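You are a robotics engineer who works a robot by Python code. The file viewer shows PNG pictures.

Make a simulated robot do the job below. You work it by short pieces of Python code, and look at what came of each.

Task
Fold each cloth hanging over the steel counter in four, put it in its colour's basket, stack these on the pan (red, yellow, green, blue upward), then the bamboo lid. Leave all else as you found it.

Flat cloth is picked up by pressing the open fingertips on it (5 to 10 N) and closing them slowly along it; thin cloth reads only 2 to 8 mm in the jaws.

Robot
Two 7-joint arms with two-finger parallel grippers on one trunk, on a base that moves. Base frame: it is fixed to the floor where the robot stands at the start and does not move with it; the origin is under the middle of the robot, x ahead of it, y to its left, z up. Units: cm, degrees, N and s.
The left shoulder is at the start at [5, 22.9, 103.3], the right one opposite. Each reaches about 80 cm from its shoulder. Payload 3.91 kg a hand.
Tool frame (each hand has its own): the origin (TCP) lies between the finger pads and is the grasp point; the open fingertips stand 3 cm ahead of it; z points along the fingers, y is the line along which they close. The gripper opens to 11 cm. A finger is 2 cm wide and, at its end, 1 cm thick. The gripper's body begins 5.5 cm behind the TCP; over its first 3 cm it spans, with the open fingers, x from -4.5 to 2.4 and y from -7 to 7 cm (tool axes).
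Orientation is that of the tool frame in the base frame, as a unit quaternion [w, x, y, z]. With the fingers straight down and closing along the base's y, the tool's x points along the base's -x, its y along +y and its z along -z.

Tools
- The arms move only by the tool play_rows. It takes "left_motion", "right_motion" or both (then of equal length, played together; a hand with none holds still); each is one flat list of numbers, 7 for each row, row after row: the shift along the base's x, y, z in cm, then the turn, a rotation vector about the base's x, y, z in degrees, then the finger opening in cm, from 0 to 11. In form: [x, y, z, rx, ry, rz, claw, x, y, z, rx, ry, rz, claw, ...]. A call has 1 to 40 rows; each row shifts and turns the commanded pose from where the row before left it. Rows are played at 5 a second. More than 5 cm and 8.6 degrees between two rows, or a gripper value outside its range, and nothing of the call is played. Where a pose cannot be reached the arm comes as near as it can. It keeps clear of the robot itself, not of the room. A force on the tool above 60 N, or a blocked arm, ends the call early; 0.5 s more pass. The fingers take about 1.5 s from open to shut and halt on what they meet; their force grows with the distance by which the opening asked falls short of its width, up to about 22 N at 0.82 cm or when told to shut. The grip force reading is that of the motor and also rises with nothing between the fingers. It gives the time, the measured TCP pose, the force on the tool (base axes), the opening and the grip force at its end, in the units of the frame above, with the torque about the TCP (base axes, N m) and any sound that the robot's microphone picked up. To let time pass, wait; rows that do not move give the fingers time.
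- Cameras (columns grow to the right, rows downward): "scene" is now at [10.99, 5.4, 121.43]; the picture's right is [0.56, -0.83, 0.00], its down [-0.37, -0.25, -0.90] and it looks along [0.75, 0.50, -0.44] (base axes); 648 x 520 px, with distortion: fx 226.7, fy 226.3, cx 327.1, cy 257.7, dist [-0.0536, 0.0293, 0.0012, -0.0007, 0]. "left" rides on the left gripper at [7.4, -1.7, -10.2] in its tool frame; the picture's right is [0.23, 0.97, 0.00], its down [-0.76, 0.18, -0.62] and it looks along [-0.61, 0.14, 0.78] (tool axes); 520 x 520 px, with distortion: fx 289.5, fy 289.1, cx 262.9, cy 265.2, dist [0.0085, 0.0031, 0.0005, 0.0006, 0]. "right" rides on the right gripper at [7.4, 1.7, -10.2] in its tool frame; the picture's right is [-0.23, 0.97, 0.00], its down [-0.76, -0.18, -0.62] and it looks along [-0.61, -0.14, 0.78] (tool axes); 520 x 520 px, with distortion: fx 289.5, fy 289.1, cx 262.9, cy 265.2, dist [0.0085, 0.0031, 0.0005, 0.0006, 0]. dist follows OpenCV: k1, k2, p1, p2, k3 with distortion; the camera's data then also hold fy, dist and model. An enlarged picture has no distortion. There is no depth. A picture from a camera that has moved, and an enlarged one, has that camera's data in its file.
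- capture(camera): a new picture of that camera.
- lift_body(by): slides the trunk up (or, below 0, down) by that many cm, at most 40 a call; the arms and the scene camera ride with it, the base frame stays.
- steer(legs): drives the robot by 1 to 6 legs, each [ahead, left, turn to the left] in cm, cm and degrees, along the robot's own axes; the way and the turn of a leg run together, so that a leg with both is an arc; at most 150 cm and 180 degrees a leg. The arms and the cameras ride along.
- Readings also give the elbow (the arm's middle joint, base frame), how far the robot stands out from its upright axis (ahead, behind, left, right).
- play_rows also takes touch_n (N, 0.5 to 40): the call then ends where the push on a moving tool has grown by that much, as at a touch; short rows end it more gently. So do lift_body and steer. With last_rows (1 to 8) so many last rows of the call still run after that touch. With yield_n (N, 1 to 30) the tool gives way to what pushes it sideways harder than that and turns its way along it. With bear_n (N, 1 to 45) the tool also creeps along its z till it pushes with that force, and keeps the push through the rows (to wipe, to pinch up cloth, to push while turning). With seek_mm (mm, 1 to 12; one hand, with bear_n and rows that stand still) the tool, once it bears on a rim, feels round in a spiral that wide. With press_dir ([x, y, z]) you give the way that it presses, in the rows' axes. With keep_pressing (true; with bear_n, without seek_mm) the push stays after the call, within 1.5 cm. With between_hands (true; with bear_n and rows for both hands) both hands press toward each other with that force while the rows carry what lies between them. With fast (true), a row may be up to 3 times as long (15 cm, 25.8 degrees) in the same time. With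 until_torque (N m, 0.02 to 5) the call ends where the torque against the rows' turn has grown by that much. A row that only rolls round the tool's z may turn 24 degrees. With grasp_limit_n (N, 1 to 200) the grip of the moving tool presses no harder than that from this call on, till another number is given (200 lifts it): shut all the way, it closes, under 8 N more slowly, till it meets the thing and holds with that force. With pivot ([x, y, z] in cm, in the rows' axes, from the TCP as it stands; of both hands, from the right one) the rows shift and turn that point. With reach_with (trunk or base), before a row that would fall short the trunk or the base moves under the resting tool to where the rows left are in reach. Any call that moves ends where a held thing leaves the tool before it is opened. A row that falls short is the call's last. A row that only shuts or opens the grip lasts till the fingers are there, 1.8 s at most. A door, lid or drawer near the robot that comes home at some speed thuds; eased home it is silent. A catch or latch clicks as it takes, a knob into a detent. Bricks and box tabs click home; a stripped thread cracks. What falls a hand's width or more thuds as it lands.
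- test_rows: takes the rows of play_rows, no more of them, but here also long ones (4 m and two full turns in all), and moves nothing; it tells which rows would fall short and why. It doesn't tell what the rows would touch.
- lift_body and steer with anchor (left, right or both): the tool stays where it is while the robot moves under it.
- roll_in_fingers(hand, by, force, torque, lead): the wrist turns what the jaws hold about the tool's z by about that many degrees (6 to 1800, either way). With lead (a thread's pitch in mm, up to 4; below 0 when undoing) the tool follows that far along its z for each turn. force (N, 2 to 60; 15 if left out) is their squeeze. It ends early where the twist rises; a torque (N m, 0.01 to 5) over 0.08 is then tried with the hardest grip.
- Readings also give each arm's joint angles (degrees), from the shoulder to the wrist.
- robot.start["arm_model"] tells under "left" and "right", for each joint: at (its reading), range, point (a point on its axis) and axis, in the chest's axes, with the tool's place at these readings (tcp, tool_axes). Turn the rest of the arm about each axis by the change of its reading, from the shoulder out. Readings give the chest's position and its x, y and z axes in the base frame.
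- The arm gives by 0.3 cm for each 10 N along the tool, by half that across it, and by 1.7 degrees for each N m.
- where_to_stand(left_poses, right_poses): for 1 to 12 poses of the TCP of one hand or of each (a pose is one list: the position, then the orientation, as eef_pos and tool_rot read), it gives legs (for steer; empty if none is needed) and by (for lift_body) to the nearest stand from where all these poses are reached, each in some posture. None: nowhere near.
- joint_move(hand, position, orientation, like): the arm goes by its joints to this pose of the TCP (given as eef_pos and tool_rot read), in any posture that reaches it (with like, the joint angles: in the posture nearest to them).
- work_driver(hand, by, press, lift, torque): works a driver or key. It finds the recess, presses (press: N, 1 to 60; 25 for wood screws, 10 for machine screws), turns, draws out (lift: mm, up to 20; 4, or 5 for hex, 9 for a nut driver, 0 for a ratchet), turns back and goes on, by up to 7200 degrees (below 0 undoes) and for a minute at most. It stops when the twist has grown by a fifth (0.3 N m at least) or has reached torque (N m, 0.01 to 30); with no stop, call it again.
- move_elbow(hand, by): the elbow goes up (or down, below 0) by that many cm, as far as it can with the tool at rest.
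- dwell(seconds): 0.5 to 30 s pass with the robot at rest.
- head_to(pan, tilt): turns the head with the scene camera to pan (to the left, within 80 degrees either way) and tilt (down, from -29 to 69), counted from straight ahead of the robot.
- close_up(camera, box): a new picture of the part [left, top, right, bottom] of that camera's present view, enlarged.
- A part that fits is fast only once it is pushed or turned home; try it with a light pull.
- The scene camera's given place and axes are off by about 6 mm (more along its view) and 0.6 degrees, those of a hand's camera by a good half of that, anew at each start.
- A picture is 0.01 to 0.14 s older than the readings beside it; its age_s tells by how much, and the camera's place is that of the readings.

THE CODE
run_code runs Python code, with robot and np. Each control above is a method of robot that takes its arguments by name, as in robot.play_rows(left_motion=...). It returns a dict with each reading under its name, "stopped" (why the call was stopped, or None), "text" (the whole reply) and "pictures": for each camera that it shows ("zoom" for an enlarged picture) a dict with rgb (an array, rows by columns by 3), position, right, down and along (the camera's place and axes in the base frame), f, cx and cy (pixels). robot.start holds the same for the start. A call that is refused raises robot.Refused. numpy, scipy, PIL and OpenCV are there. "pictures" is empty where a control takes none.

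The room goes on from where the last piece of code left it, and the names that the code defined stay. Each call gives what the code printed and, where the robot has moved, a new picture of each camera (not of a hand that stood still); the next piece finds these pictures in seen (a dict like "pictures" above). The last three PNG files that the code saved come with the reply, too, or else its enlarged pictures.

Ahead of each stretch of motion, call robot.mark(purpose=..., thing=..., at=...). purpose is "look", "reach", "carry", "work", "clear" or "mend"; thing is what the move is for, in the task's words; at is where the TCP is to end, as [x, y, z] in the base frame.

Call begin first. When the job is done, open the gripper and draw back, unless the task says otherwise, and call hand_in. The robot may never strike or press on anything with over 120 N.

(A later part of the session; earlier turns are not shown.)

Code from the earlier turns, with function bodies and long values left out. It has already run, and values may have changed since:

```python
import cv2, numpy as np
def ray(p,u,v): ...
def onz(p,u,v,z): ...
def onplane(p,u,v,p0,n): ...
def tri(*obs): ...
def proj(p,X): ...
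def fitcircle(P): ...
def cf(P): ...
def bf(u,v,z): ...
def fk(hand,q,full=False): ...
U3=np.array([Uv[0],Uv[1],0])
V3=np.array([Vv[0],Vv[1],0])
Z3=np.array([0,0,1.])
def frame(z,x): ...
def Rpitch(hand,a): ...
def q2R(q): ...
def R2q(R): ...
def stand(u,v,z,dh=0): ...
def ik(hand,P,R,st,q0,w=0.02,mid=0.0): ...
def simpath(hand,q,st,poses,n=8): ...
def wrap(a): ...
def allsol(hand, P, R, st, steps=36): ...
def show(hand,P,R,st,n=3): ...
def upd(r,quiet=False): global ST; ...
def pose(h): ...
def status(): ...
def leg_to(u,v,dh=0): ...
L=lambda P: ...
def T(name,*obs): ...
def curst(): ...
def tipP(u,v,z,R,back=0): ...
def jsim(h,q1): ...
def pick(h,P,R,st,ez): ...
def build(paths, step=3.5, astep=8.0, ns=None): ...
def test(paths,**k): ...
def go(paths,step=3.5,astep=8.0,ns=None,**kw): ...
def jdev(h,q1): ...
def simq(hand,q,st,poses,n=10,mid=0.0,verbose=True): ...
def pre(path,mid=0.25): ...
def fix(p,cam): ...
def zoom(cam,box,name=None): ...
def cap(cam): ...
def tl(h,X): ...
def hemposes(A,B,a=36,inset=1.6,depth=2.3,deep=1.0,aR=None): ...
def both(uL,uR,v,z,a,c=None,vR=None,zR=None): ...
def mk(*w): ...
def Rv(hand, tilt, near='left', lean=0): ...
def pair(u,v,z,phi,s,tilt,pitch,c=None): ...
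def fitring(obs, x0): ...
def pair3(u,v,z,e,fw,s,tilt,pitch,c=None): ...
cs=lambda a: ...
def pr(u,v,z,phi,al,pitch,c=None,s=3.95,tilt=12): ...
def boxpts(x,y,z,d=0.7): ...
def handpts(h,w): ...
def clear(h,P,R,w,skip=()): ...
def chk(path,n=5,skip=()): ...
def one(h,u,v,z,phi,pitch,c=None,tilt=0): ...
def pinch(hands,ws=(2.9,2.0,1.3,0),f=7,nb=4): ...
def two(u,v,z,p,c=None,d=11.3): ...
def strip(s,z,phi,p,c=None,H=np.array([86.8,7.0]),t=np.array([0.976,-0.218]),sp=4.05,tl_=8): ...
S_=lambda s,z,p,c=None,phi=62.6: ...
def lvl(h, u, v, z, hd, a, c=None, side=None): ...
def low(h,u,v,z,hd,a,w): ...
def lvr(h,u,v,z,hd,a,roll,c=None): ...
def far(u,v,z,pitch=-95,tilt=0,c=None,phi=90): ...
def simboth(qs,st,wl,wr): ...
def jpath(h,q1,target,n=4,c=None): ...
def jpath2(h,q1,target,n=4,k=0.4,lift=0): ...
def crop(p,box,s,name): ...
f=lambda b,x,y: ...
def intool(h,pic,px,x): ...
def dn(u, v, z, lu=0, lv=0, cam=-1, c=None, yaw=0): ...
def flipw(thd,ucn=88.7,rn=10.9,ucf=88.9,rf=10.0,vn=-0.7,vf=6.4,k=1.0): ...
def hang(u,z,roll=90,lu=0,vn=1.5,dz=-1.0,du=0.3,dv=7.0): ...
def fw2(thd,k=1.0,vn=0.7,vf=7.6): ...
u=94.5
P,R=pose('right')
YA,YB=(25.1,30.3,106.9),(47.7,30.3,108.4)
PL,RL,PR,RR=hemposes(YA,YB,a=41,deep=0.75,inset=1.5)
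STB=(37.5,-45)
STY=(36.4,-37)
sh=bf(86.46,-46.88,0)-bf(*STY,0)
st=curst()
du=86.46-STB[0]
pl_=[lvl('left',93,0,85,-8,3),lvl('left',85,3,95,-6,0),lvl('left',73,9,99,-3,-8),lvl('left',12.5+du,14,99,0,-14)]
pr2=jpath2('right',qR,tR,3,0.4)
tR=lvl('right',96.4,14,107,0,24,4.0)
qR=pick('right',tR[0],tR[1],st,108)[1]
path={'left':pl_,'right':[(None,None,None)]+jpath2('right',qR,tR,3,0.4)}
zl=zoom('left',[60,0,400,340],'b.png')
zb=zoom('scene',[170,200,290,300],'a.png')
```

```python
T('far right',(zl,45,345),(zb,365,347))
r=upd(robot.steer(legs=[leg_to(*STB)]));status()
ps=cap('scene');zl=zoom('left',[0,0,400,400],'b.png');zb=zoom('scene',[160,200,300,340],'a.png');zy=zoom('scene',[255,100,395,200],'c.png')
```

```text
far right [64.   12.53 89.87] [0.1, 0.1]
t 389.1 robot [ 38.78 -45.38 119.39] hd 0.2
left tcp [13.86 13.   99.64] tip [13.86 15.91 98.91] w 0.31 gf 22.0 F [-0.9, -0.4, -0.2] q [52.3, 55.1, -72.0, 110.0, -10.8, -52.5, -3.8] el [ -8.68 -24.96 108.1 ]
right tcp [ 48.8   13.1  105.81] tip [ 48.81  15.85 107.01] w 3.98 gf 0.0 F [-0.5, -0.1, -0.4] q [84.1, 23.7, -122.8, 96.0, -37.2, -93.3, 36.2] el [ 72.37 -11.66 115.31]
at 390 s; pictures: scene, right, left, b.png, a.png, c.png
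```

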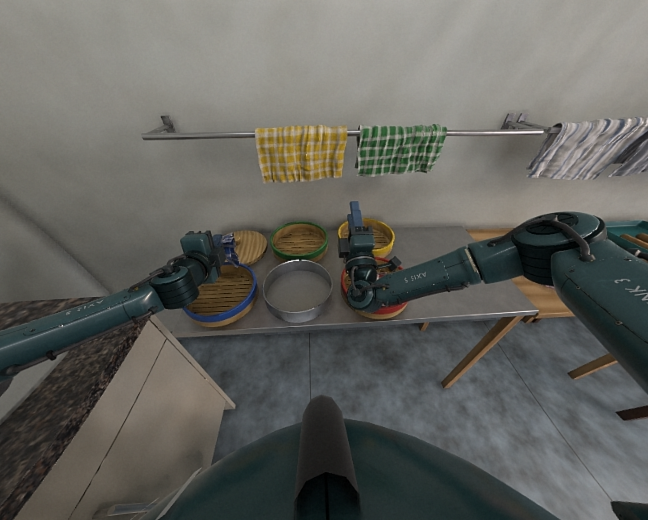

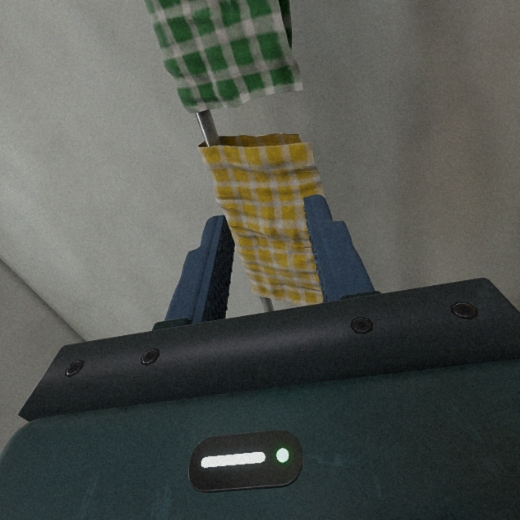

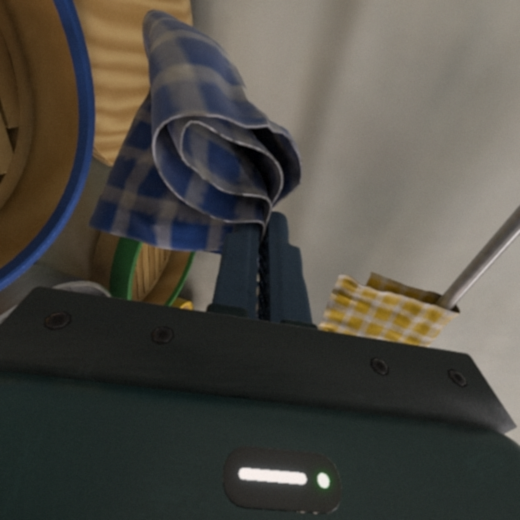

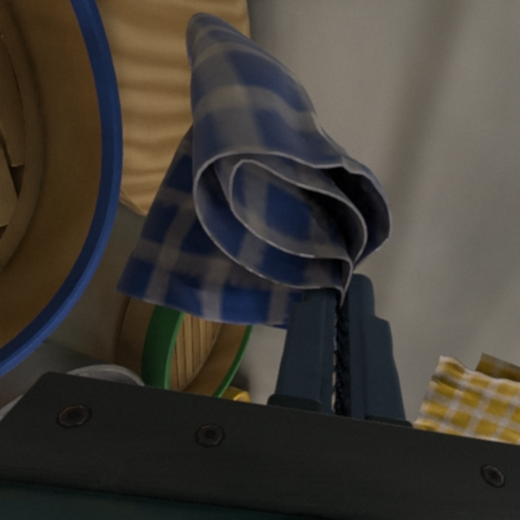

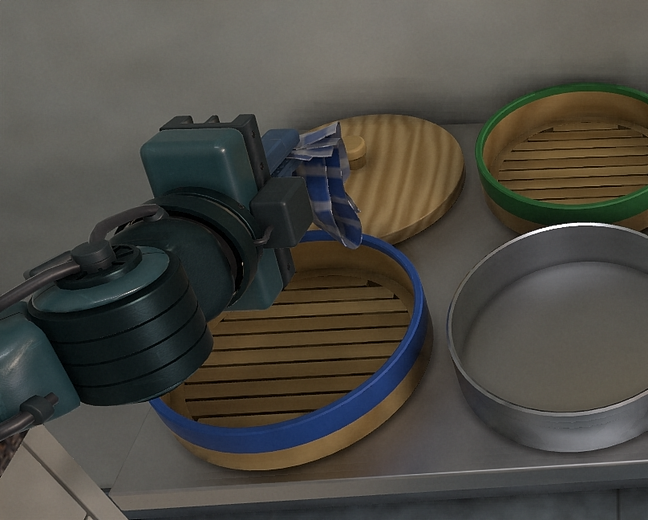

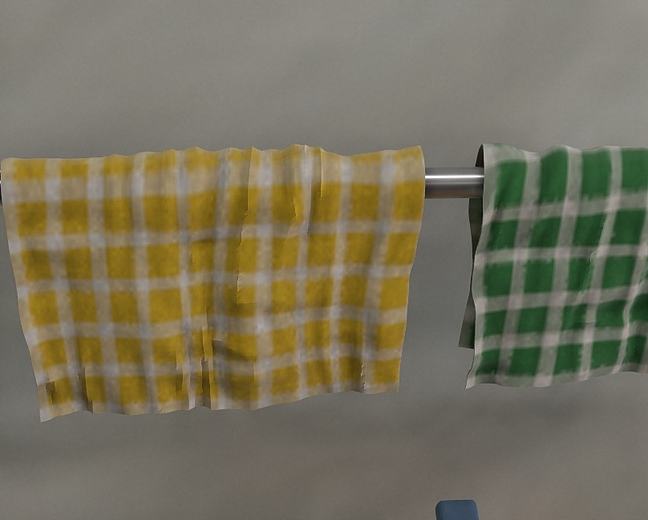

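```python
pts=[(152,402),(175,423),(215,433),(270,429),(330,410),(385,372),(416,325),(421,290),(400,255),(370,238)]
print([cf(onz(zb,*p,85.5)).round(1)[:2].tolist() for p in pts])
Q=np.array([cf(onz(zb,*p,85.5))[:2] for p in pts]);print(fitcircle(Q))
path={'left':[lvl('left',12.3,22.8,96,0,-14),lvl('left',12.0,22.6,93,0,-15),lvl('left',12.4,18,89.8,0,-27),lvl('left',13.0,13.5,86.7,0,-42),lvl('left',13.5,10,84.4,0,-51),lvl('left',13.9,7.4,82.7,0,-57)]}
pre(path);chk(path)
```

```text
[[3.4, 3.7], [5.7, 1.8], [8.8, 0.8], [12.6, 0.9], [16.3, 2.2], [19.6, 5.3], [21.1, 9.8], [20.8, 13.6], [18.4, 17.8], [15.3, 20.1]]
(array([10.83, 10.88]), np.float64(10.288306097201632), np.float64(0.06630148268364003))
  left [ 54.  47. -72.  90. -13. -41.  -3.] 0.0 elbow [ -5.73 -22.01 106.67] min z 106.7
  left [ 51.  46. -71.  87. -16. -39.  -1.] 0.0 elbow [ -5.24 -22.34 105.44] min z 105.4
  left [ 53.  51. -76.  96.   1. -45. -10.] 0.0 elbow [ -7.03 -23.37 107.04] min z 105.6
  left [ 56.  53. -80. 101.  22. -52. -20.] 0.0 elbow [ -7.78 -23.39 108.49] min z 107.2
  left [ 57.  53. -81. 104.  31. -57. -24.] 0.0 elbow [ -8.   -23.6  108.65] min z 108.5
  left [ 56.  53. -81. 105.  36. -60. -26.] 0.0 elbow [ -8.05 -23.77 108.48] min z 108.5
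left [((9.3, 'blue'), (7.8, 'blue')), ((6.3, 'blue'), (6.2, 'blue')), ((4.0, 'blue'), (4.0, 'blue')), ((4.1, 'blue'), (1.5, 'blue')), ((3.7, 'top'), (1.0, 'blue')), ((1.6, 'blue'), (1.5, 'blue'))]
at 390 s; pictures: none, as the robot has not moved
```

```python
r=go({'left':path['left'][:2]},step=[3,1.8])
z1=zoom('left',[0,0,400,400],'c.png')
r=go({'left':[lvl('left',12.3,18,89.8,0,-27),lvl('left',12.8,13.5,86.7,0,-42),lvl('left',13.2,10.2,84.4,0,-51)]},step=[2.2,2.2,1.8]);status()
zb=zoom('scene',[180,245,280,335],'a.png');zl=zoom('left',[60,0,420,360],'b.png')
```

```text
t 394.5 robot [ 38.77 -45.39 119.35] hd 0.2
left tcp [13.23  8.24 86.74] tip [13.25 10.1  84.39] w 0.31 gf 21.4 F [-0.3, -0.1, 0.2] q [58.9, 53.7, -83.0, 103.2, 32.2, -55.4, -23.9] el [ -8.15 -23.33 109.3 ]
right tcp [ 48.76  13.14 105.81] tip [ 48.75  15.89 107.01] w 3.98 gf 0.1 F [-0.6, -0.1, -0.5] q [84.1, 23.7, -122.7, 96.1, -37.1, -93.3, 36.2] el [ 72.37 -11.66 115.31]
at 395 s; pictures: scene, left, c.png, a.png, b.png
```

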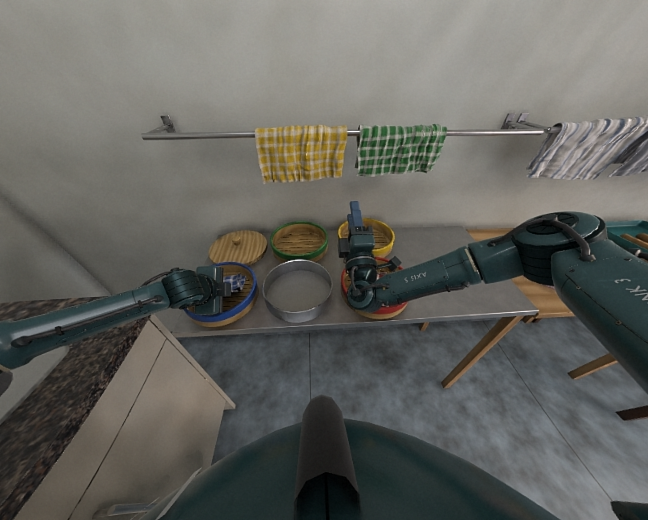

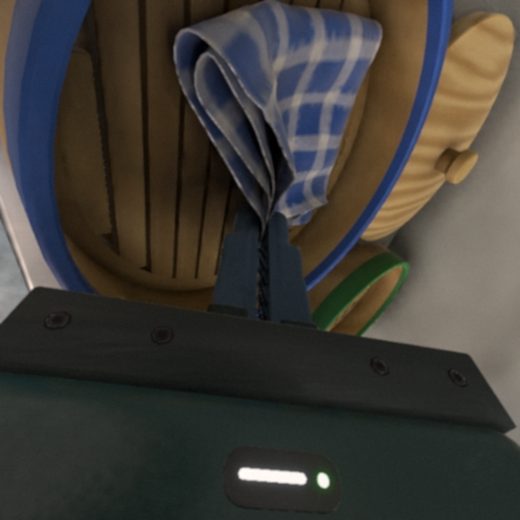

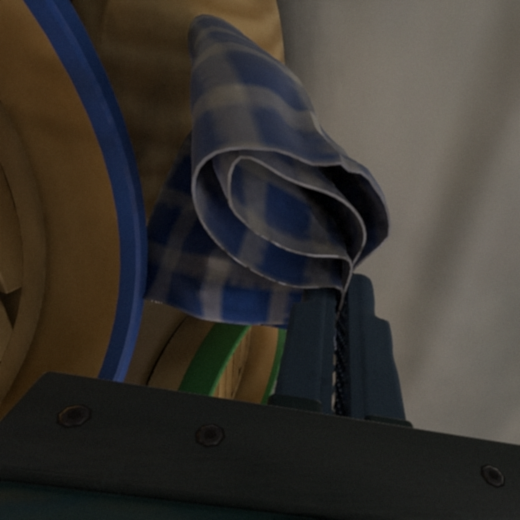

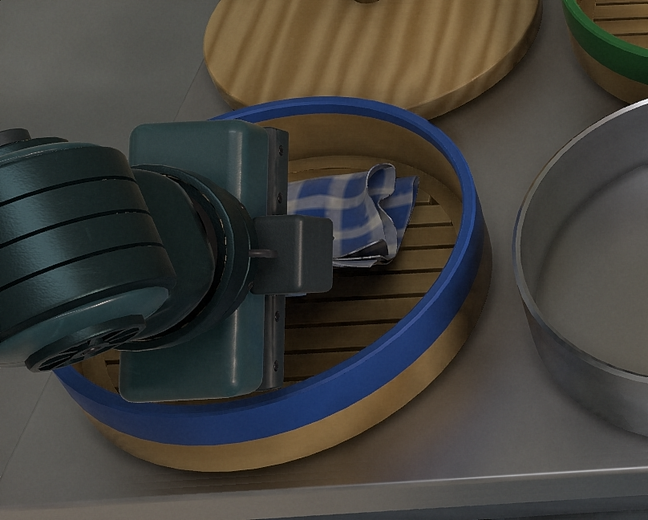

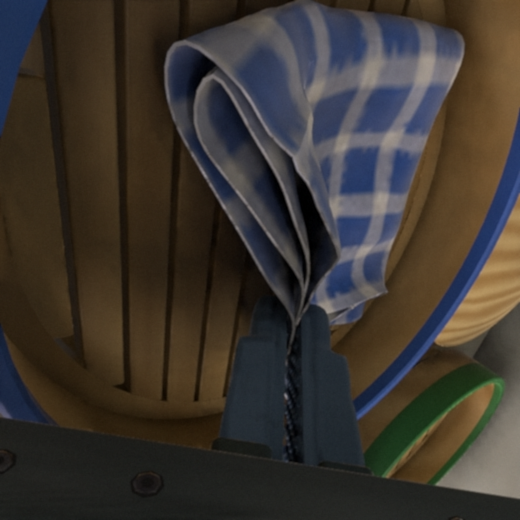

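```python
P,R,_=lvl('left',13.6,8.2,82.7,0,-56)
r=go({'left':[(P,R,None)]},step=1.5)
robot.mark(purpose='clear',thing='blue cloth',at=L(P-9*R[:,2]))
path={'left':[(P,R,1.8),(P-2.5*R[:,2]-0.3*V3,R,2.0),(P-5*R[:,2]-0.3*V3,R,2.2),(P-9*R[:,2],R,3)]}
chk(path)
r=go(path,step=[1,1.5,1.5,3],ns=[3,0,0,0]);status()
zb=zoom('scene',[180,245,280,335],'a.png');zl=zoom('left',[60,0,420,360],'b.png')
```

```text
left [((1.5, 'blue'), (1.5, 'blue')), ((1.2, 'blue'), (2.1, 'blue')), ((1.1, 'blue'), (4.7, 'blue')), ((1.5, 'blue'), (7.5, 'blue'))]
t 398.2 robot [ 38.77 -45.38 119.35] hd 0.2
left tcp [13.62  1.49 92.69] tip [13.6   3.18 90.21] w 3.02 gf 0.0 F [0.0, -0.3, 0.3] q [62.3, 62.2, -80.1, 121.7, 39.8, -68.6, -22.8] el [-10.81 -26.04 112.1 ]
right tcp [ 48.76  13.15 105.8 ] tip [ 48.76  15.9  107.  ] w 3.98 gf 0.0 F [-0.6, -0.2, -0.4] q [84.1, 23.7, -122.7, 96.1, -37.1, -93.3, 36.2] el [ 72.37 -11.66 115.31]
at 398 s; pictures: scene, left, a.png, b.png
```

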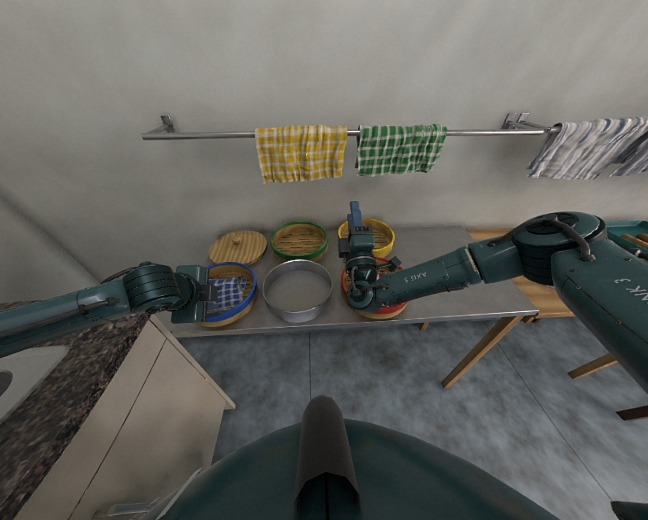

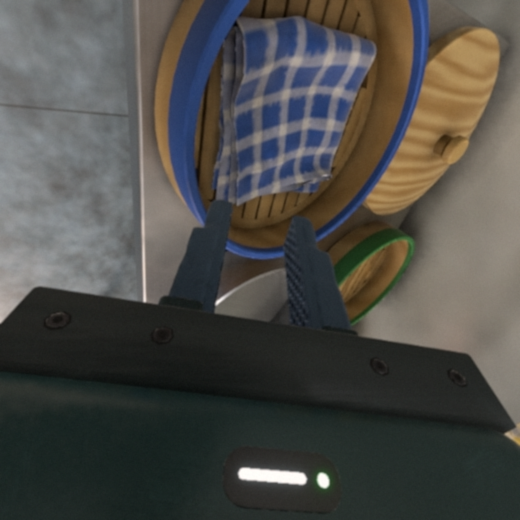

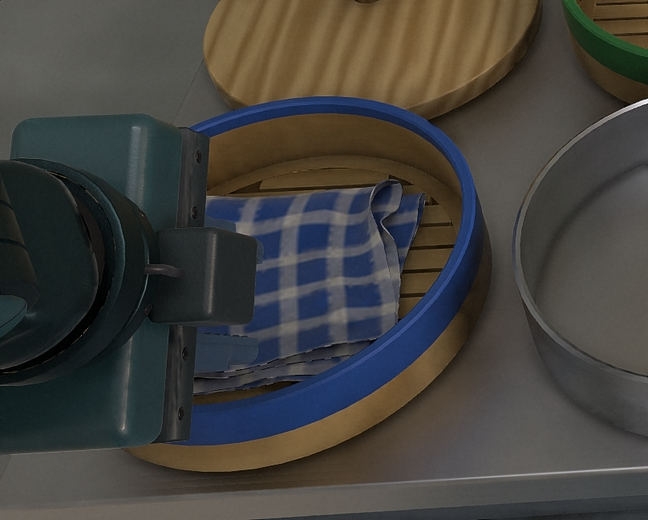

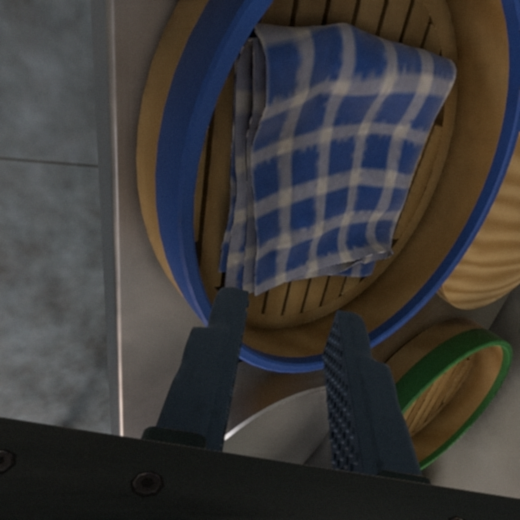

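```python
zy=zoom('scene',[240,100,380,200],'a.png')
print(cf(onplane(zy,110,421,bf(0,30,0),V3)))
r0=cap('right')
STY=(36.8,-37);du=38.77-STY[0];dv=-45.38-STY[1]
tL=lvl('left',26.7+du,24.6+dv,107.6,0,28,4.3);tR=lvl('right',46.2+du,24.6+dv,108.8,0,28,4.3)
st=curst();qL=pick('left',tL[0],tL[1],st,111)[1]
path={'left':jpath2('left',qL,tL,3,0.3),'right':[(None,None,None),(None,None,None),tR]}
pre(path);chk(path);r=test(path,astep=8.4)
```

```text
[ 24.78  30.   107.44]
  left [ 62.  47. -83. 119.   9. -86.  -8.] 0.0 elbow [ -5.71 -20.51 108.94] min z 108.9
  left [ 60.  36. -88. 109. -24. -88.   1.] 0.0 elbow [ -0.91 -17.63 106.42] min z 106.4
  left [ 61.  28. -92.  92. -60. -78.  24.] 0.0 elbow [  2.7  -15.89 105.53] min z 105.5
  right [  79.   26. -116.   96.  -42.  -90.   32.] 0.0 elbow [ 73.49 -12.44 113.23] min z 113.2
  right [  75.   28. -111.   96.  -45.  -87.   29.] 0.0 elbow [ 74.22 -13.21 111.49] min z 111.5
  right [  72.   27. -106.   94.  -51.  -86.   28.] 0.0 elbow [ 73.88 -13.45 110.23] min z 110.2
left [((4.0, 'blue'), (9.0, 'blue')), ((8.3, 'blue'), (8.1, 'pan')), ((12.9, 'pan'), (7.1, 'pan'))]
right [((14.8, 'red'), (8.8, 'red')), ((14.8, 'red'), (8.8, 'red')), ((15.0, 'red'), (8.6, 'red'))]
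13 rows: every row is in reach
at 398 s; pictures: scene, a.png
```

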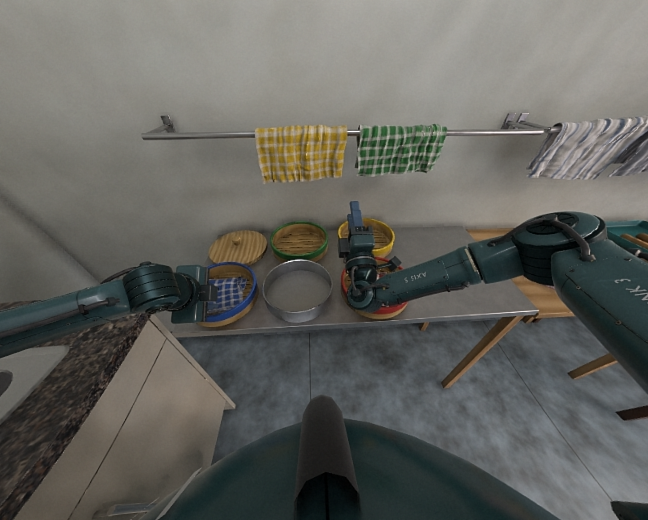

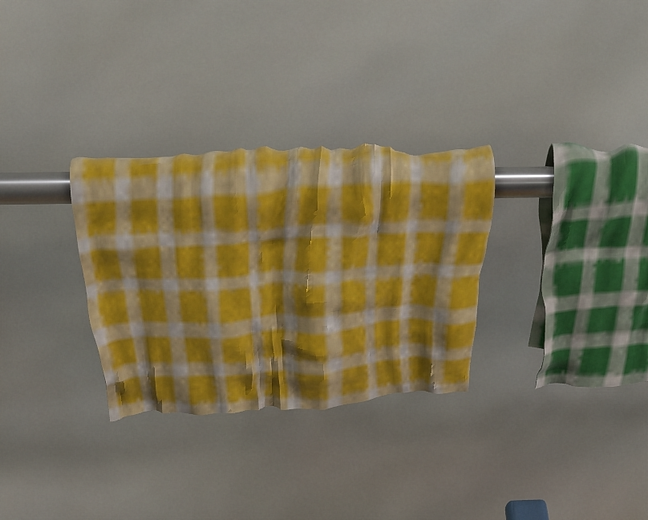

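```python
robot.mark(purpose='reach',thing='yellow cloth',at=L(lvl('left',26.6,31.5,109.3,0,37)[0]))
r=go(path,astep=8.4)
l1=cap('left');r1=cap('right')
r=upd(robot.steer(legs=[leg_to(*STY)]));status()
zl=zoom('left',[100,60,360,320],'b.png');zr=zoom('right',[150,40,410,300],'c.png');zb=zoom('scene',[235,95,395,215],'a.png')
```

```text
t 402.8 robot [ 36.7  -37.67 119.47] hd -0.0
left tcp [ 26.96  21.78 106.12] tip [ 26.98  24.44 107.51] w 4.33 gf 0.2 F [-1.3, -0.6, -0.2] q [64.2, 28.1, -96.7, 92.2, -57.4, -80.2, 25.1] el [  0.93  -6.83 106.9 ]
right tcp [ 46.4   21.71 107.37] tip [ 46.4   24.36 108.78] w 4.3 gf 0.1 F [-0.2, -0.2, -0.4] q [83.2, 22.9, -120.9, 93.5, -40.9, -93.8, 35.3] el [ 70.08  -3.42 115.01]
at 403 s; pictures: scene, right, left, b.png, c.png, a.png
```

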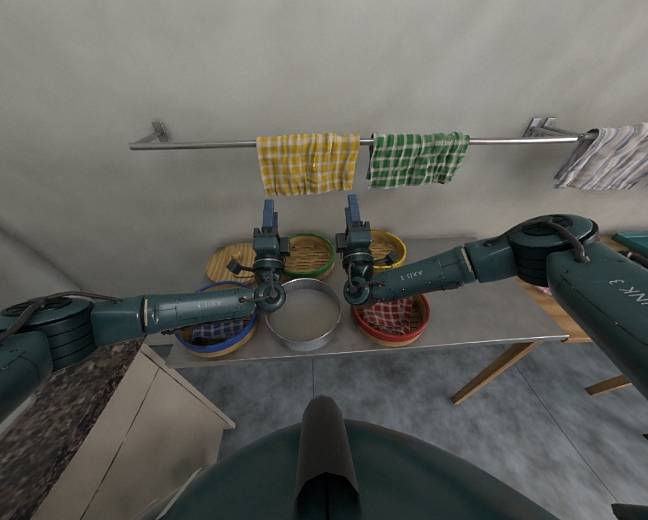

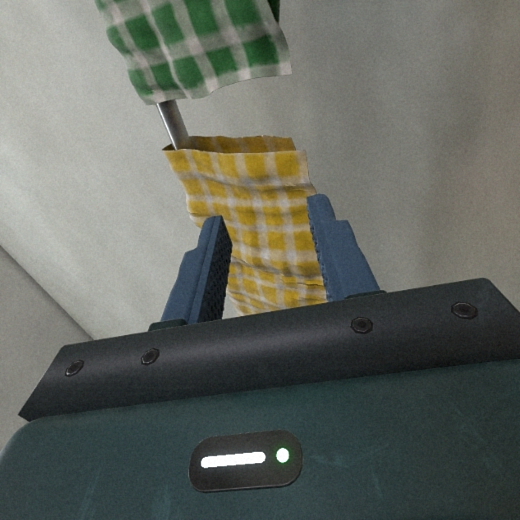

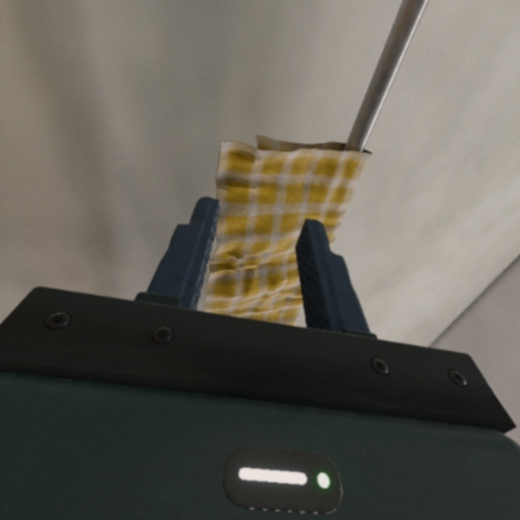

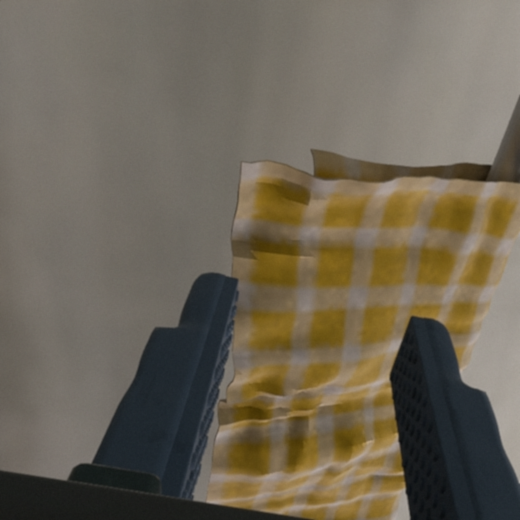

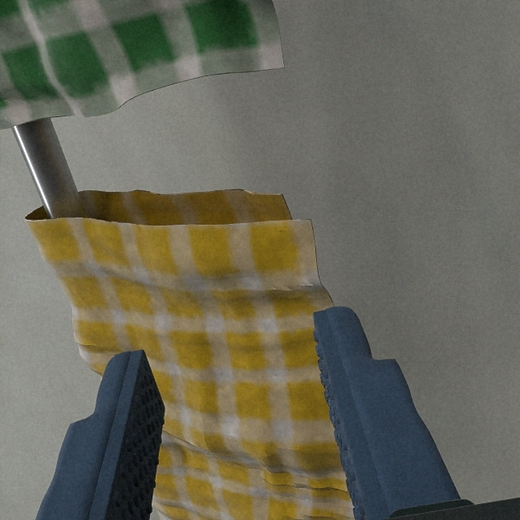

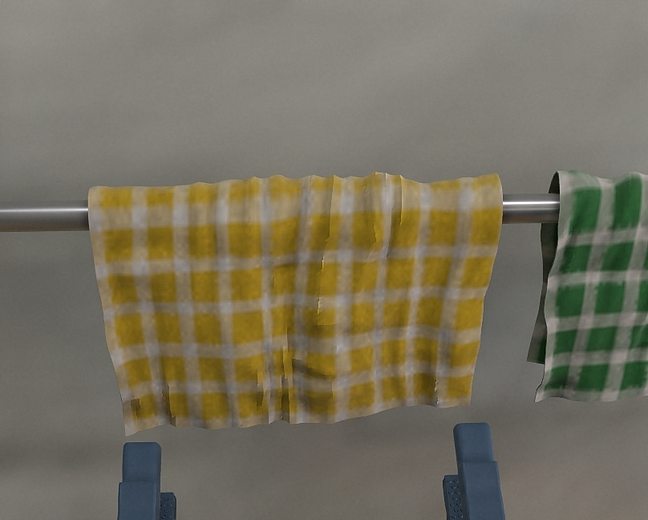

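```python
A=T('FL',(zl,241,162),(zb,125,436));B=T('FR',(zr,312,219),(zb,470,404))
print('BL',[cf(onplane(zl,311,149,bf(u,0,0),U3)).round(1).tolist() for u in(24.6,25.1,25.6)])
print('BR',[cf(onplane(zr,284,194,bf(u,0,0),U3)).round(1).tolist() for u in(47.4,47.9,48.4)])
print('front hem L',[cf(onplane(zl,*p,bf(u,0,0),U3)).round(1).tolist() for p,u in(((236,205),A[0]+1),((232,245),A[0]+2),((233,275),A[0]+3))])
print('front hem R',[cf(onplane(zr,*p,bf(u,0,0),U3)).round(1).tolist() for p,u in(((315,250),B[0]-1),((320,285),B[0]-2))])
a=proj(l1,bf(*A))[0].astype(int);b=proj(r1,bf(*B))[0].astype(int)
bl=(a[0]-50,a[1]-50,a[0]+50,a[1]+50);br=(b[0]-50,b[1]-50,b[0]+50,b[1]+50);print(bl,br)
crop(l1,bl,5,'a.png');crop(r1,br,5,'b.png')
```

```text
FL [ 24.78  30.09 107.24] [0.02, 0.02]
FR [ 47.8   30.36 108.69] [0.14, 0.14]
BL [[24.6, 31.4, 110.2], [25.1, 33.1, 111.2], [25.6, 34.8, 112.2]]
BR [[47.4, 34.7, 111.7], [47.9, 33.1, 110.9], [48.4, 31.4, 110.1]]
front hem L [[25.8, 29.3, 106.9], [26.8, 28.8, 106.7], [27.8, 28.8, 106.9]]
front hem R [[46.8, 30.7, 109.0], [45.8, 30.3, 108.7]]
(np.int64(131), np.int64(24), np.int64(231), np.int64(124)) (np.int64(297), np.int64(83), np.int64(397), np.int64(183))
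at 403 s; pictures: a.png, b.png
```

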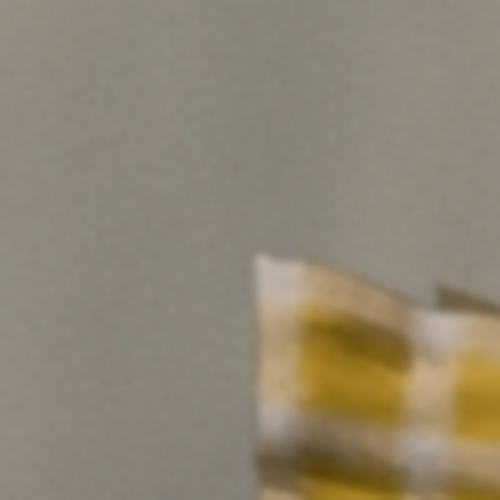

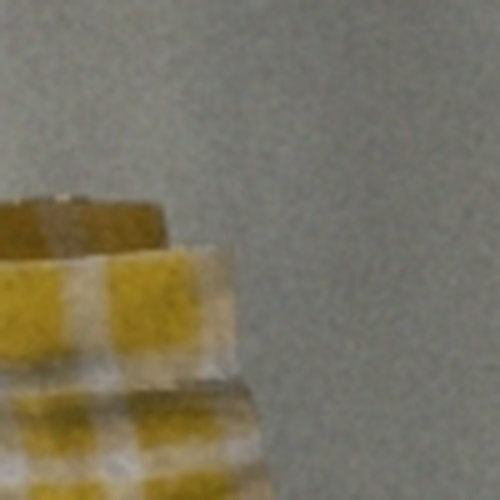

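```python
T('FL',(zl,241,162),(l1,*f(bl,256,254)));T('FR',(zr,312,219),(r1,*f(br,234,246)))
PL,RL,PR,RR=hemposes((24.8,30.0,107.15),(47.8,30.5,108.7),a=37,deep=1.25,depth=2.55,inset=1.55)
path={'left':[(PL-3.2*RL[:,2],RL,4.3),(PL,RL,4.3)],'right':[(PR-3.2*RR[:,2],RR,4.3),(PR,RR,4.3)]}
chk(path);pre(path)
robot.mark(purpose='reach',thing='yellow cloth',at=L(PL))
r=go(path,step=[2.4,1.6])
zl=zoom('left',[180,120,360,300],'b.png');zr=zoom('right',[170,120,350,300],'c.png');status()
```

```text
FL [ 24.73  29.92 107.17] [0.02, 0.02]
FR [ 47.44  31.89 109.45] [0.06, 0.06]
left [((14.2, 'green'), (2.6, 'pan')), ((14.6, 'green'), (3.0, 'pan'))]
right [((15.9, 'yellow'), (3.9, 'pan')), ((16.3, 'yellow'), (4.3, 'pan'))]
  left [ 62.  20. -93.  71. -67. -80.  38.] 0.0 elbow [  5.25  -5.83 105.38] min z 105.4
  left [ 63.  18. -89.  67. -68. -75.  40.] 0.0 elbow [  6.1   -5.29 105.92] min z 105.4
  right [  78.   19. -116.   74.  -53.  -86.   42.] 0.0 elbow [ 68.02  -3.29 112.18] min z 112.2
  right [  76.   18. -110.   69.  -56.  -79.   42.] 0.0 elbow [ 67.57  -3.28 111.72] min z 111.7
t 404.2 robot [ 36.69 -37.62 119.48] hd -0.0
left tcp [ 26.37  28.9  108.06] tip [ 26.2   31.28 109.87] w 4.33 gf 0.1 F [-1.0, -1.0, 0.0] q [65.7, 17.8, -93.8, 66.7, -64.5, -77.5, 40.7] el [  6.22  -4.78 106.99]
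right tcp [ 46.23  29.29 109.36] tip [ 46.06  31.68 111.16] w 4.3 gf 0.1 F [-0.7, 0.0, -0.3] q [82.7, 15.4, -122.0, 68.8, -46.4, -84.5, 46.0] el [ 66.13  -2.36 114.6 ]
at 404 s; pictures: scene, right, left, b.png, c.png
```

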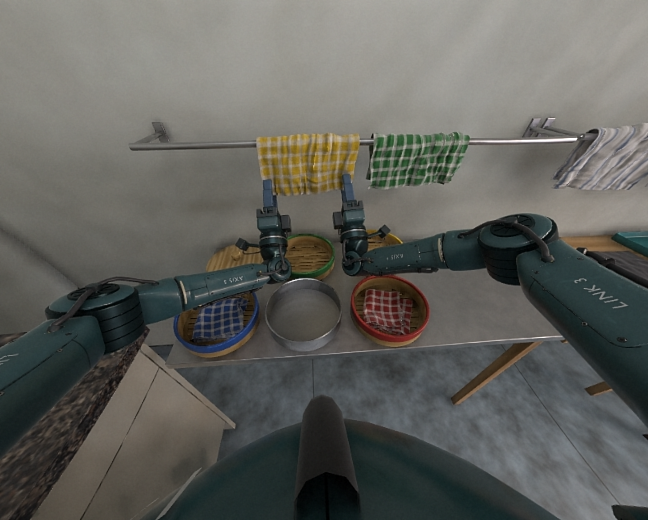

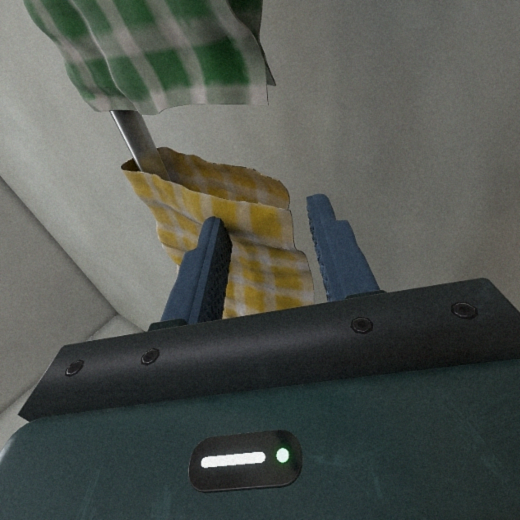

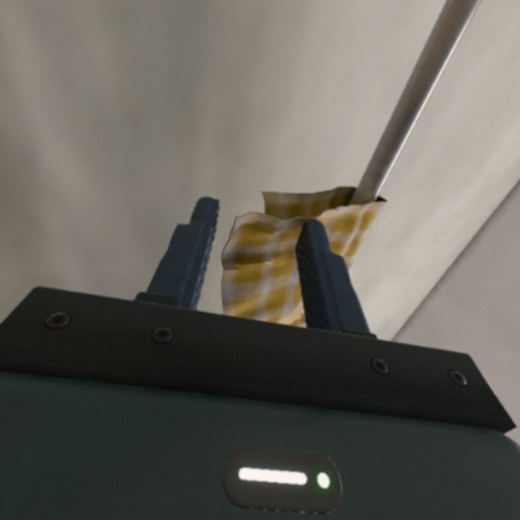

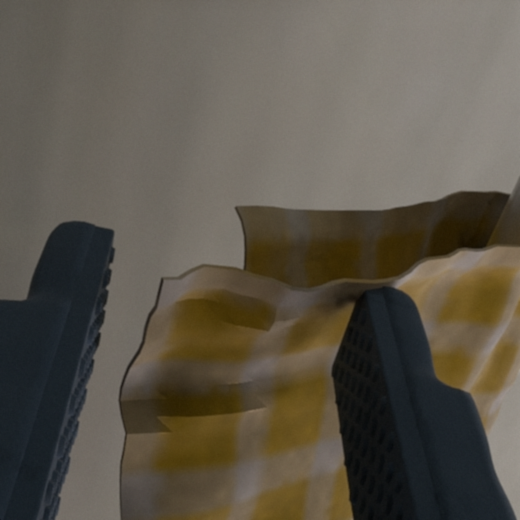

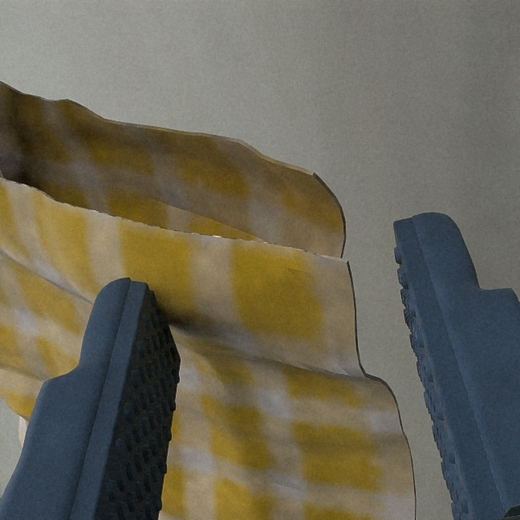

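```python
print(intool('left',zl,(162,278),1.5),intool('left',zl,(135,355),0.5),intool('left',zl,(120,400),-0.2),intool('right',zr,(348,261),1.5),intool('right',zr,(355,320),0.5),intool('right',zr,(360,372),-0.3))
```

```text
[ 1.5  -1.32  0.69] [ 0.5  -1.51  0.08] [-0.2  -1.6  -0.14] [1.5  1.4  1.09] [0.5  1.33 1.02] [-0.3   1.25  0.75]
at 404 s; pictures: none, as the robot has not moved
```

```python
P,R=pose('right')
r=go({'left':[(None,None,3.4),(None,None,0)],'right':[(P+0.45*R[:,2],None,3.4),(None,None,0)]},ns=[1,1]);status()
robot.mark(purpose='carry',thing='yellow cloth',at=L(both(77.7,98,13,90,-50)[0][0]))
r=go(mk(both(26.2,46.4,24.8,114.5,22,zR=115)),step=3);status()
zl=zoom('left',[130,90,390,350],'b.png');zr=zoom('right',[130,90,390,350],'c.png')
```

```text
t 405.3 robot [ 36.69 -37.62 119.48] hd -0.0
left tcp [ 26.34  28.9  108.08] tip [ 26.17  31.28 109.89] w 0.18 gf 22.3 F [-1.1, -0.7, 0.2] q [65.7, 17.9, -93.8, 66.8, -64.4, -77.5, 40.6] el [  6.11  -4.84 107.  ]
right tcp [ 46.17  29.64 109.68] tip [ 46.    32.04 111.48] w 0.18 gf 22.4 F [-0.5, 0.0, -0.6] q [83.0, 15.2, -121.7, 68.2, -46.2, -83.8, 46.1] el [ 66.08  -2.25 114.68]
t 406.4 robot [ 36.68 -37.63 119.48] hd -0.0
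left tcp [ 26.21  21.95 113.36] tip [ 26.2   24.74 114.47] w 0.18 gf 22.4 F [-0.4, -0.8, 0.1] q [70.8, 33.1, -90.7, 104.0, -42.8, -76.1, 13.0] el [ -1.56  -6.68 110.6 ]
right tcp [ 46.47  22.03 113.83] tip [ 46.47  24.81 114.96] w 0.18 gf 22.6 F [-0.3, -0.2, -0.5] q [91.4, 27.8, -115.6, 103.3, -30.6, -87.4, 28.0] el [ 72.44  -4.03 119.3 ]
at 406 s; pictures: scene, right, left, b.png, c.png
```

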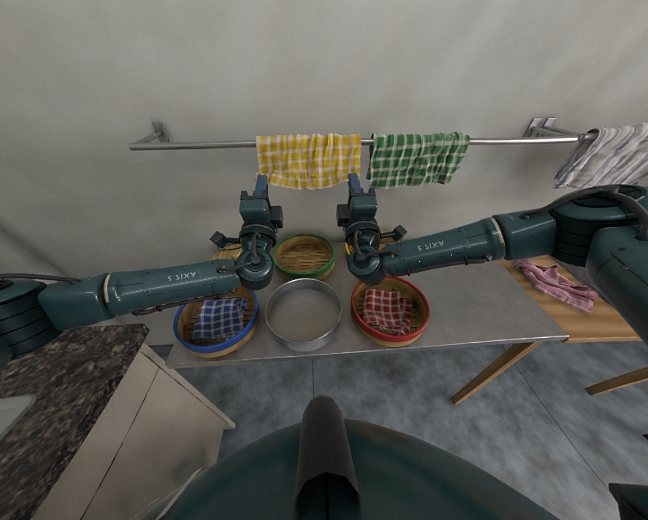

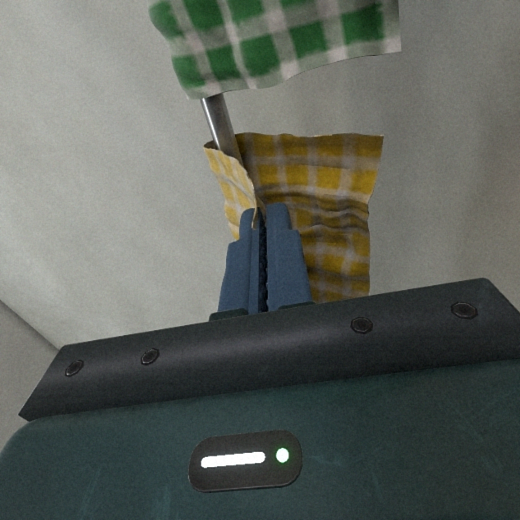

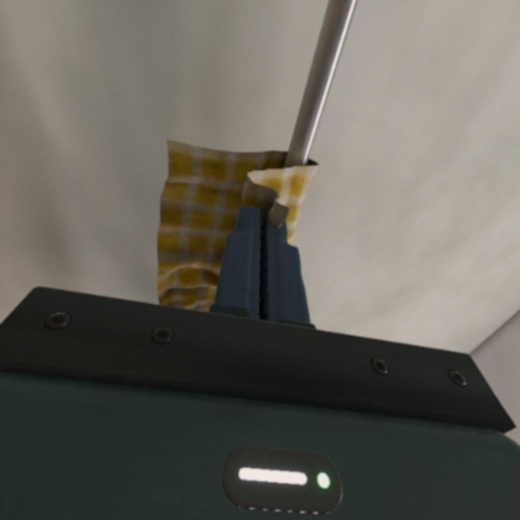

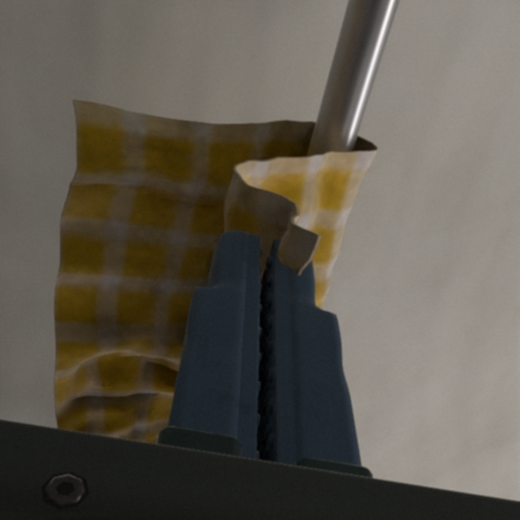

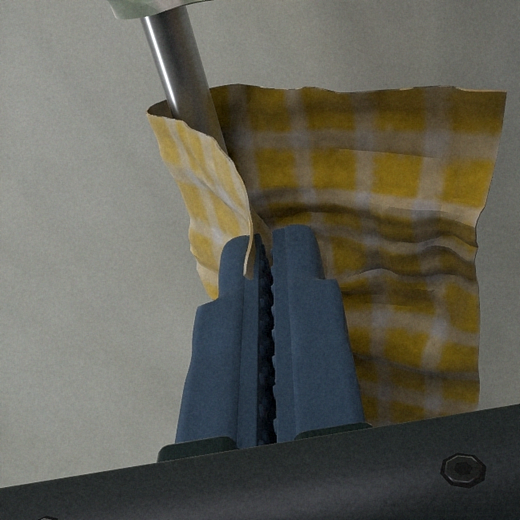

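```python
path=mk(both(26.3,46.5,20,125.5,3),both(26.3,46.5,10.5,124.5,0))
pre(path);r=test(path)
r=go(path,step=3.2);status()
zb=zoom('scene',[225,90,415,250],'a.png')
```

```text
left [ 86.  36. -75. 122.   1. -86. -12.] 0.0 elbow [ -2.81  -5.94 117.96] min z 111.2
  left [  86.   35.  -74.  140.    6. -105.  -12.] 0.0 elbow [ -2.54  -5.76 118.28] min z 118.0
  right [107.  36. -98. 121.   9. -84.   6.] 0.0 elbow [ 76.06  -6.97 126.71] min z 120.0
  right [ 108.   36.  -94.  139.   16. -102.    7.] 0.0 elbow [ 76.12  -7.24 127.46] min z 126.7
7 rows: every row is in reach
t 408.6 robot [ 36.69 -37.62 119.44] hd -0.0
left tcp [ 26.28   7.5  124.48] tip [ 26.28  10.5  124.48] w 0.18 gf 22.7 F [-0.5, -0.9, -0.5] q [87.0, 35.6, -74.5, 139.8, 6.2, -104.5, -11.0] el [ -2.66  -5.86 118.61]
right tcp [ 46.44   7.5  124.5 ] tip [ 46.45  10.5  124.52] w 0.18 gf 21.8 F [-0.5, 0.1, -0.3] q [112.2, 35.2, -98.0, 139.1, 17.5, -101.2, 10.5] el [ 75.84  -7.74 129.19]
at 409 s; pictures: scene, right, left, a.png
```

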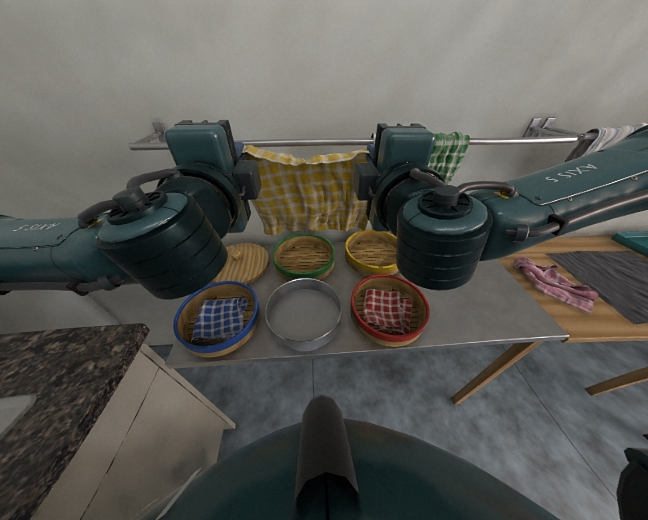

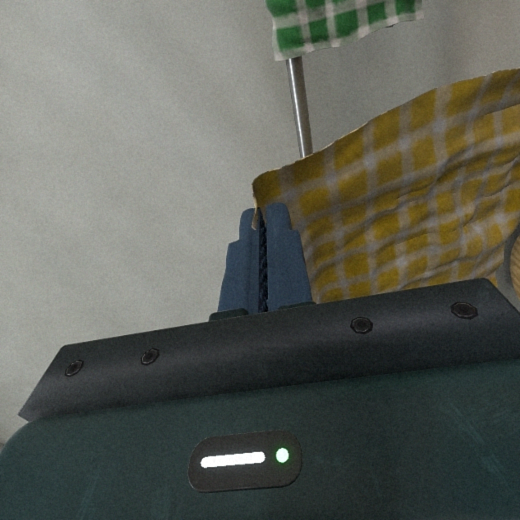

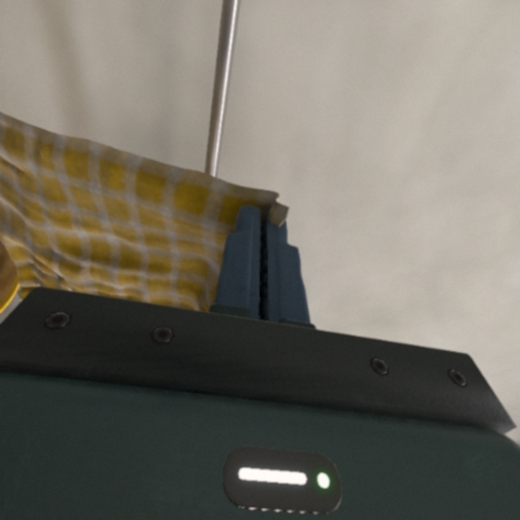

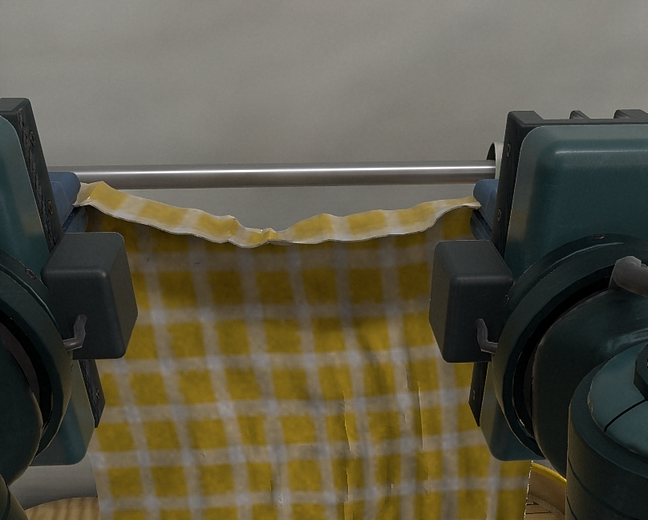

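```python
r=upd(robot.steer(legs=[leg_to(86.9,-48)]));status()
uL,uR=77.0,97.5
W=[both(uL,uR,-3.0,104,-12)]
pre(mk(*W));r=test(mk(*W))
r=go(mk(*W),step=3.4);status()
zb=zoom('scene',[235,200,395,350],'a.png')
```

```text
t 418.1 robot [ 86.81 -48.1  119.43] hd -0.7
left tcp [ 76.84  -3.05 124.54] tip [ 76.88  -0.05 124.55] w 0.18 gf 21.7 F [-0.9, -0.7, -0.3] q [87.0, 35.6, -74.4, 139.7, 6.2, -104.3, -11.0] el [ 47.71 -16.25 118.6 ]
right tcp [ 97.02  -3.25 124.49] tip [ 97.06  -0.25 124.51] w 0.18 gf 21.8 F [-0.5, -0.1, -0.5] q [112.1, 35.3, -98.0, 139.0, 17.4, -101.1, 10.5] el [126.24 -18.64 129.1 ]
  left [  65.   36.  -95.  140.  -17. -104.    1.] 0.0 elbow [ 47.47 -18.91 108.24] min z 108.2
  right [  89.   31. -118.  140.   -4. -106.   22.] 0.0 elbow [124.64 -15.9  118.23] min z 118.2
6 rows: every row is in reach
t 420.5 robot [ 86.82 -48.1  119.45] hd -0.7
left tcp [ 76.9   -5.92 104.62] tip [ 76.89  -2.99 103.99] w 0.18 gf 21.7 F [-0.8, -0.9, -0.4] q [66.6, 36.4, -96.6, 139.6, -15.5, -104.4, 1.8] el [ 47.35 -18.65 108.9 ]
right tcp [ 97.39  -5.88 104.75] tip [ 97.38  -2.95 104.12] w 0.18 gf 21.9 F [-0.3, -0.2, -0.4] q [91.0, 30.7, -118.8, 139.7, -2.7, -105.9, 23.3] el [124.38 -15.72 118.99]
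at 421 s; pictures: scene, right, left, a.png
```

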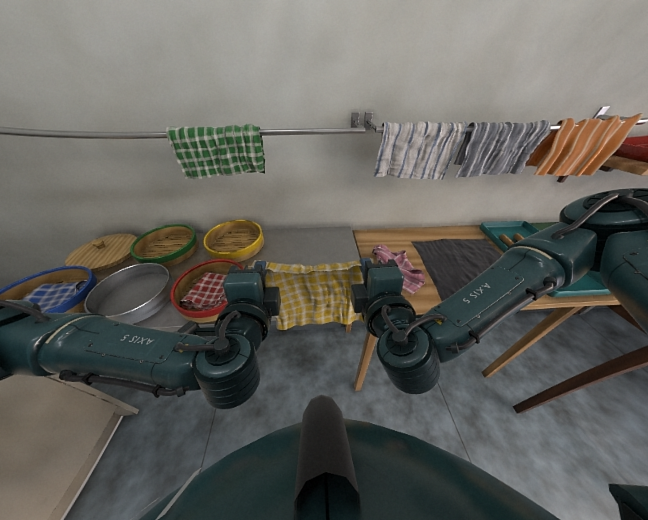

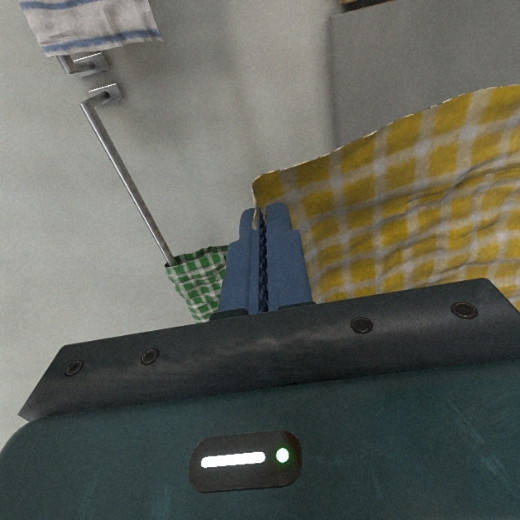

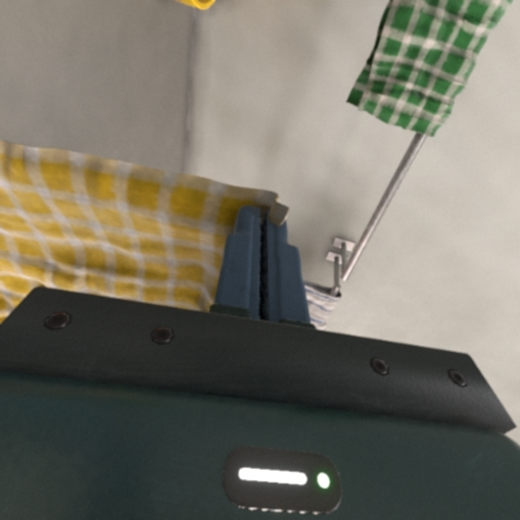

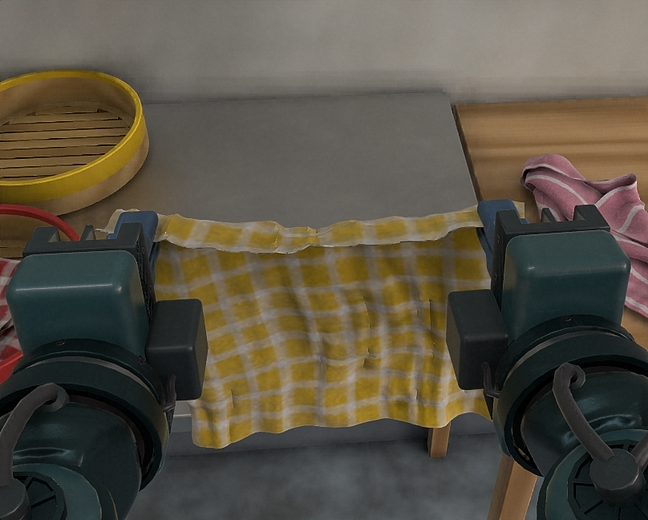

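```python
W=[both(uL,uR,-2.6,99.5,-18),both(uL,uR,3,93,-36),both(uL,uR,12.5,90,-50)]
robot.mark(purpose='work',thing='yellow cloth',at=L(both(uL,uR,1.7,82.5,-15)[0][0]))
r=go(mk(*W),step=[3,3,2.4]);status()
zb=zoom('scene',[250,250,390,350],'a.png')
```

```text
t 423.3 robot [ 86.82 -48.1  119.44] hd -0.7
left tcp [77.15 10.61 92.28] tip [77.15 12.54 89.99] w 0.18 gf 21.7 F [-0.3, -0.8, 0.2] q [69.3, 28.8, -85.1, 92.9, 33.5, -70.7, -17.4] el [ 50.99 -16.23 109.72]
right tcp [97.57 10.55 92.36] tip [97.56 12.48 90.06] w 0.18 gf 22.0 F [-0.8, 0.0, -0.3] q [89.0, 26.5, -111.7, 92.7, 43.9, -58.1, -2.6] el [122.17 -14.68 118.2 ]
at 424 s; pictures: scene, right, left, a.png
```

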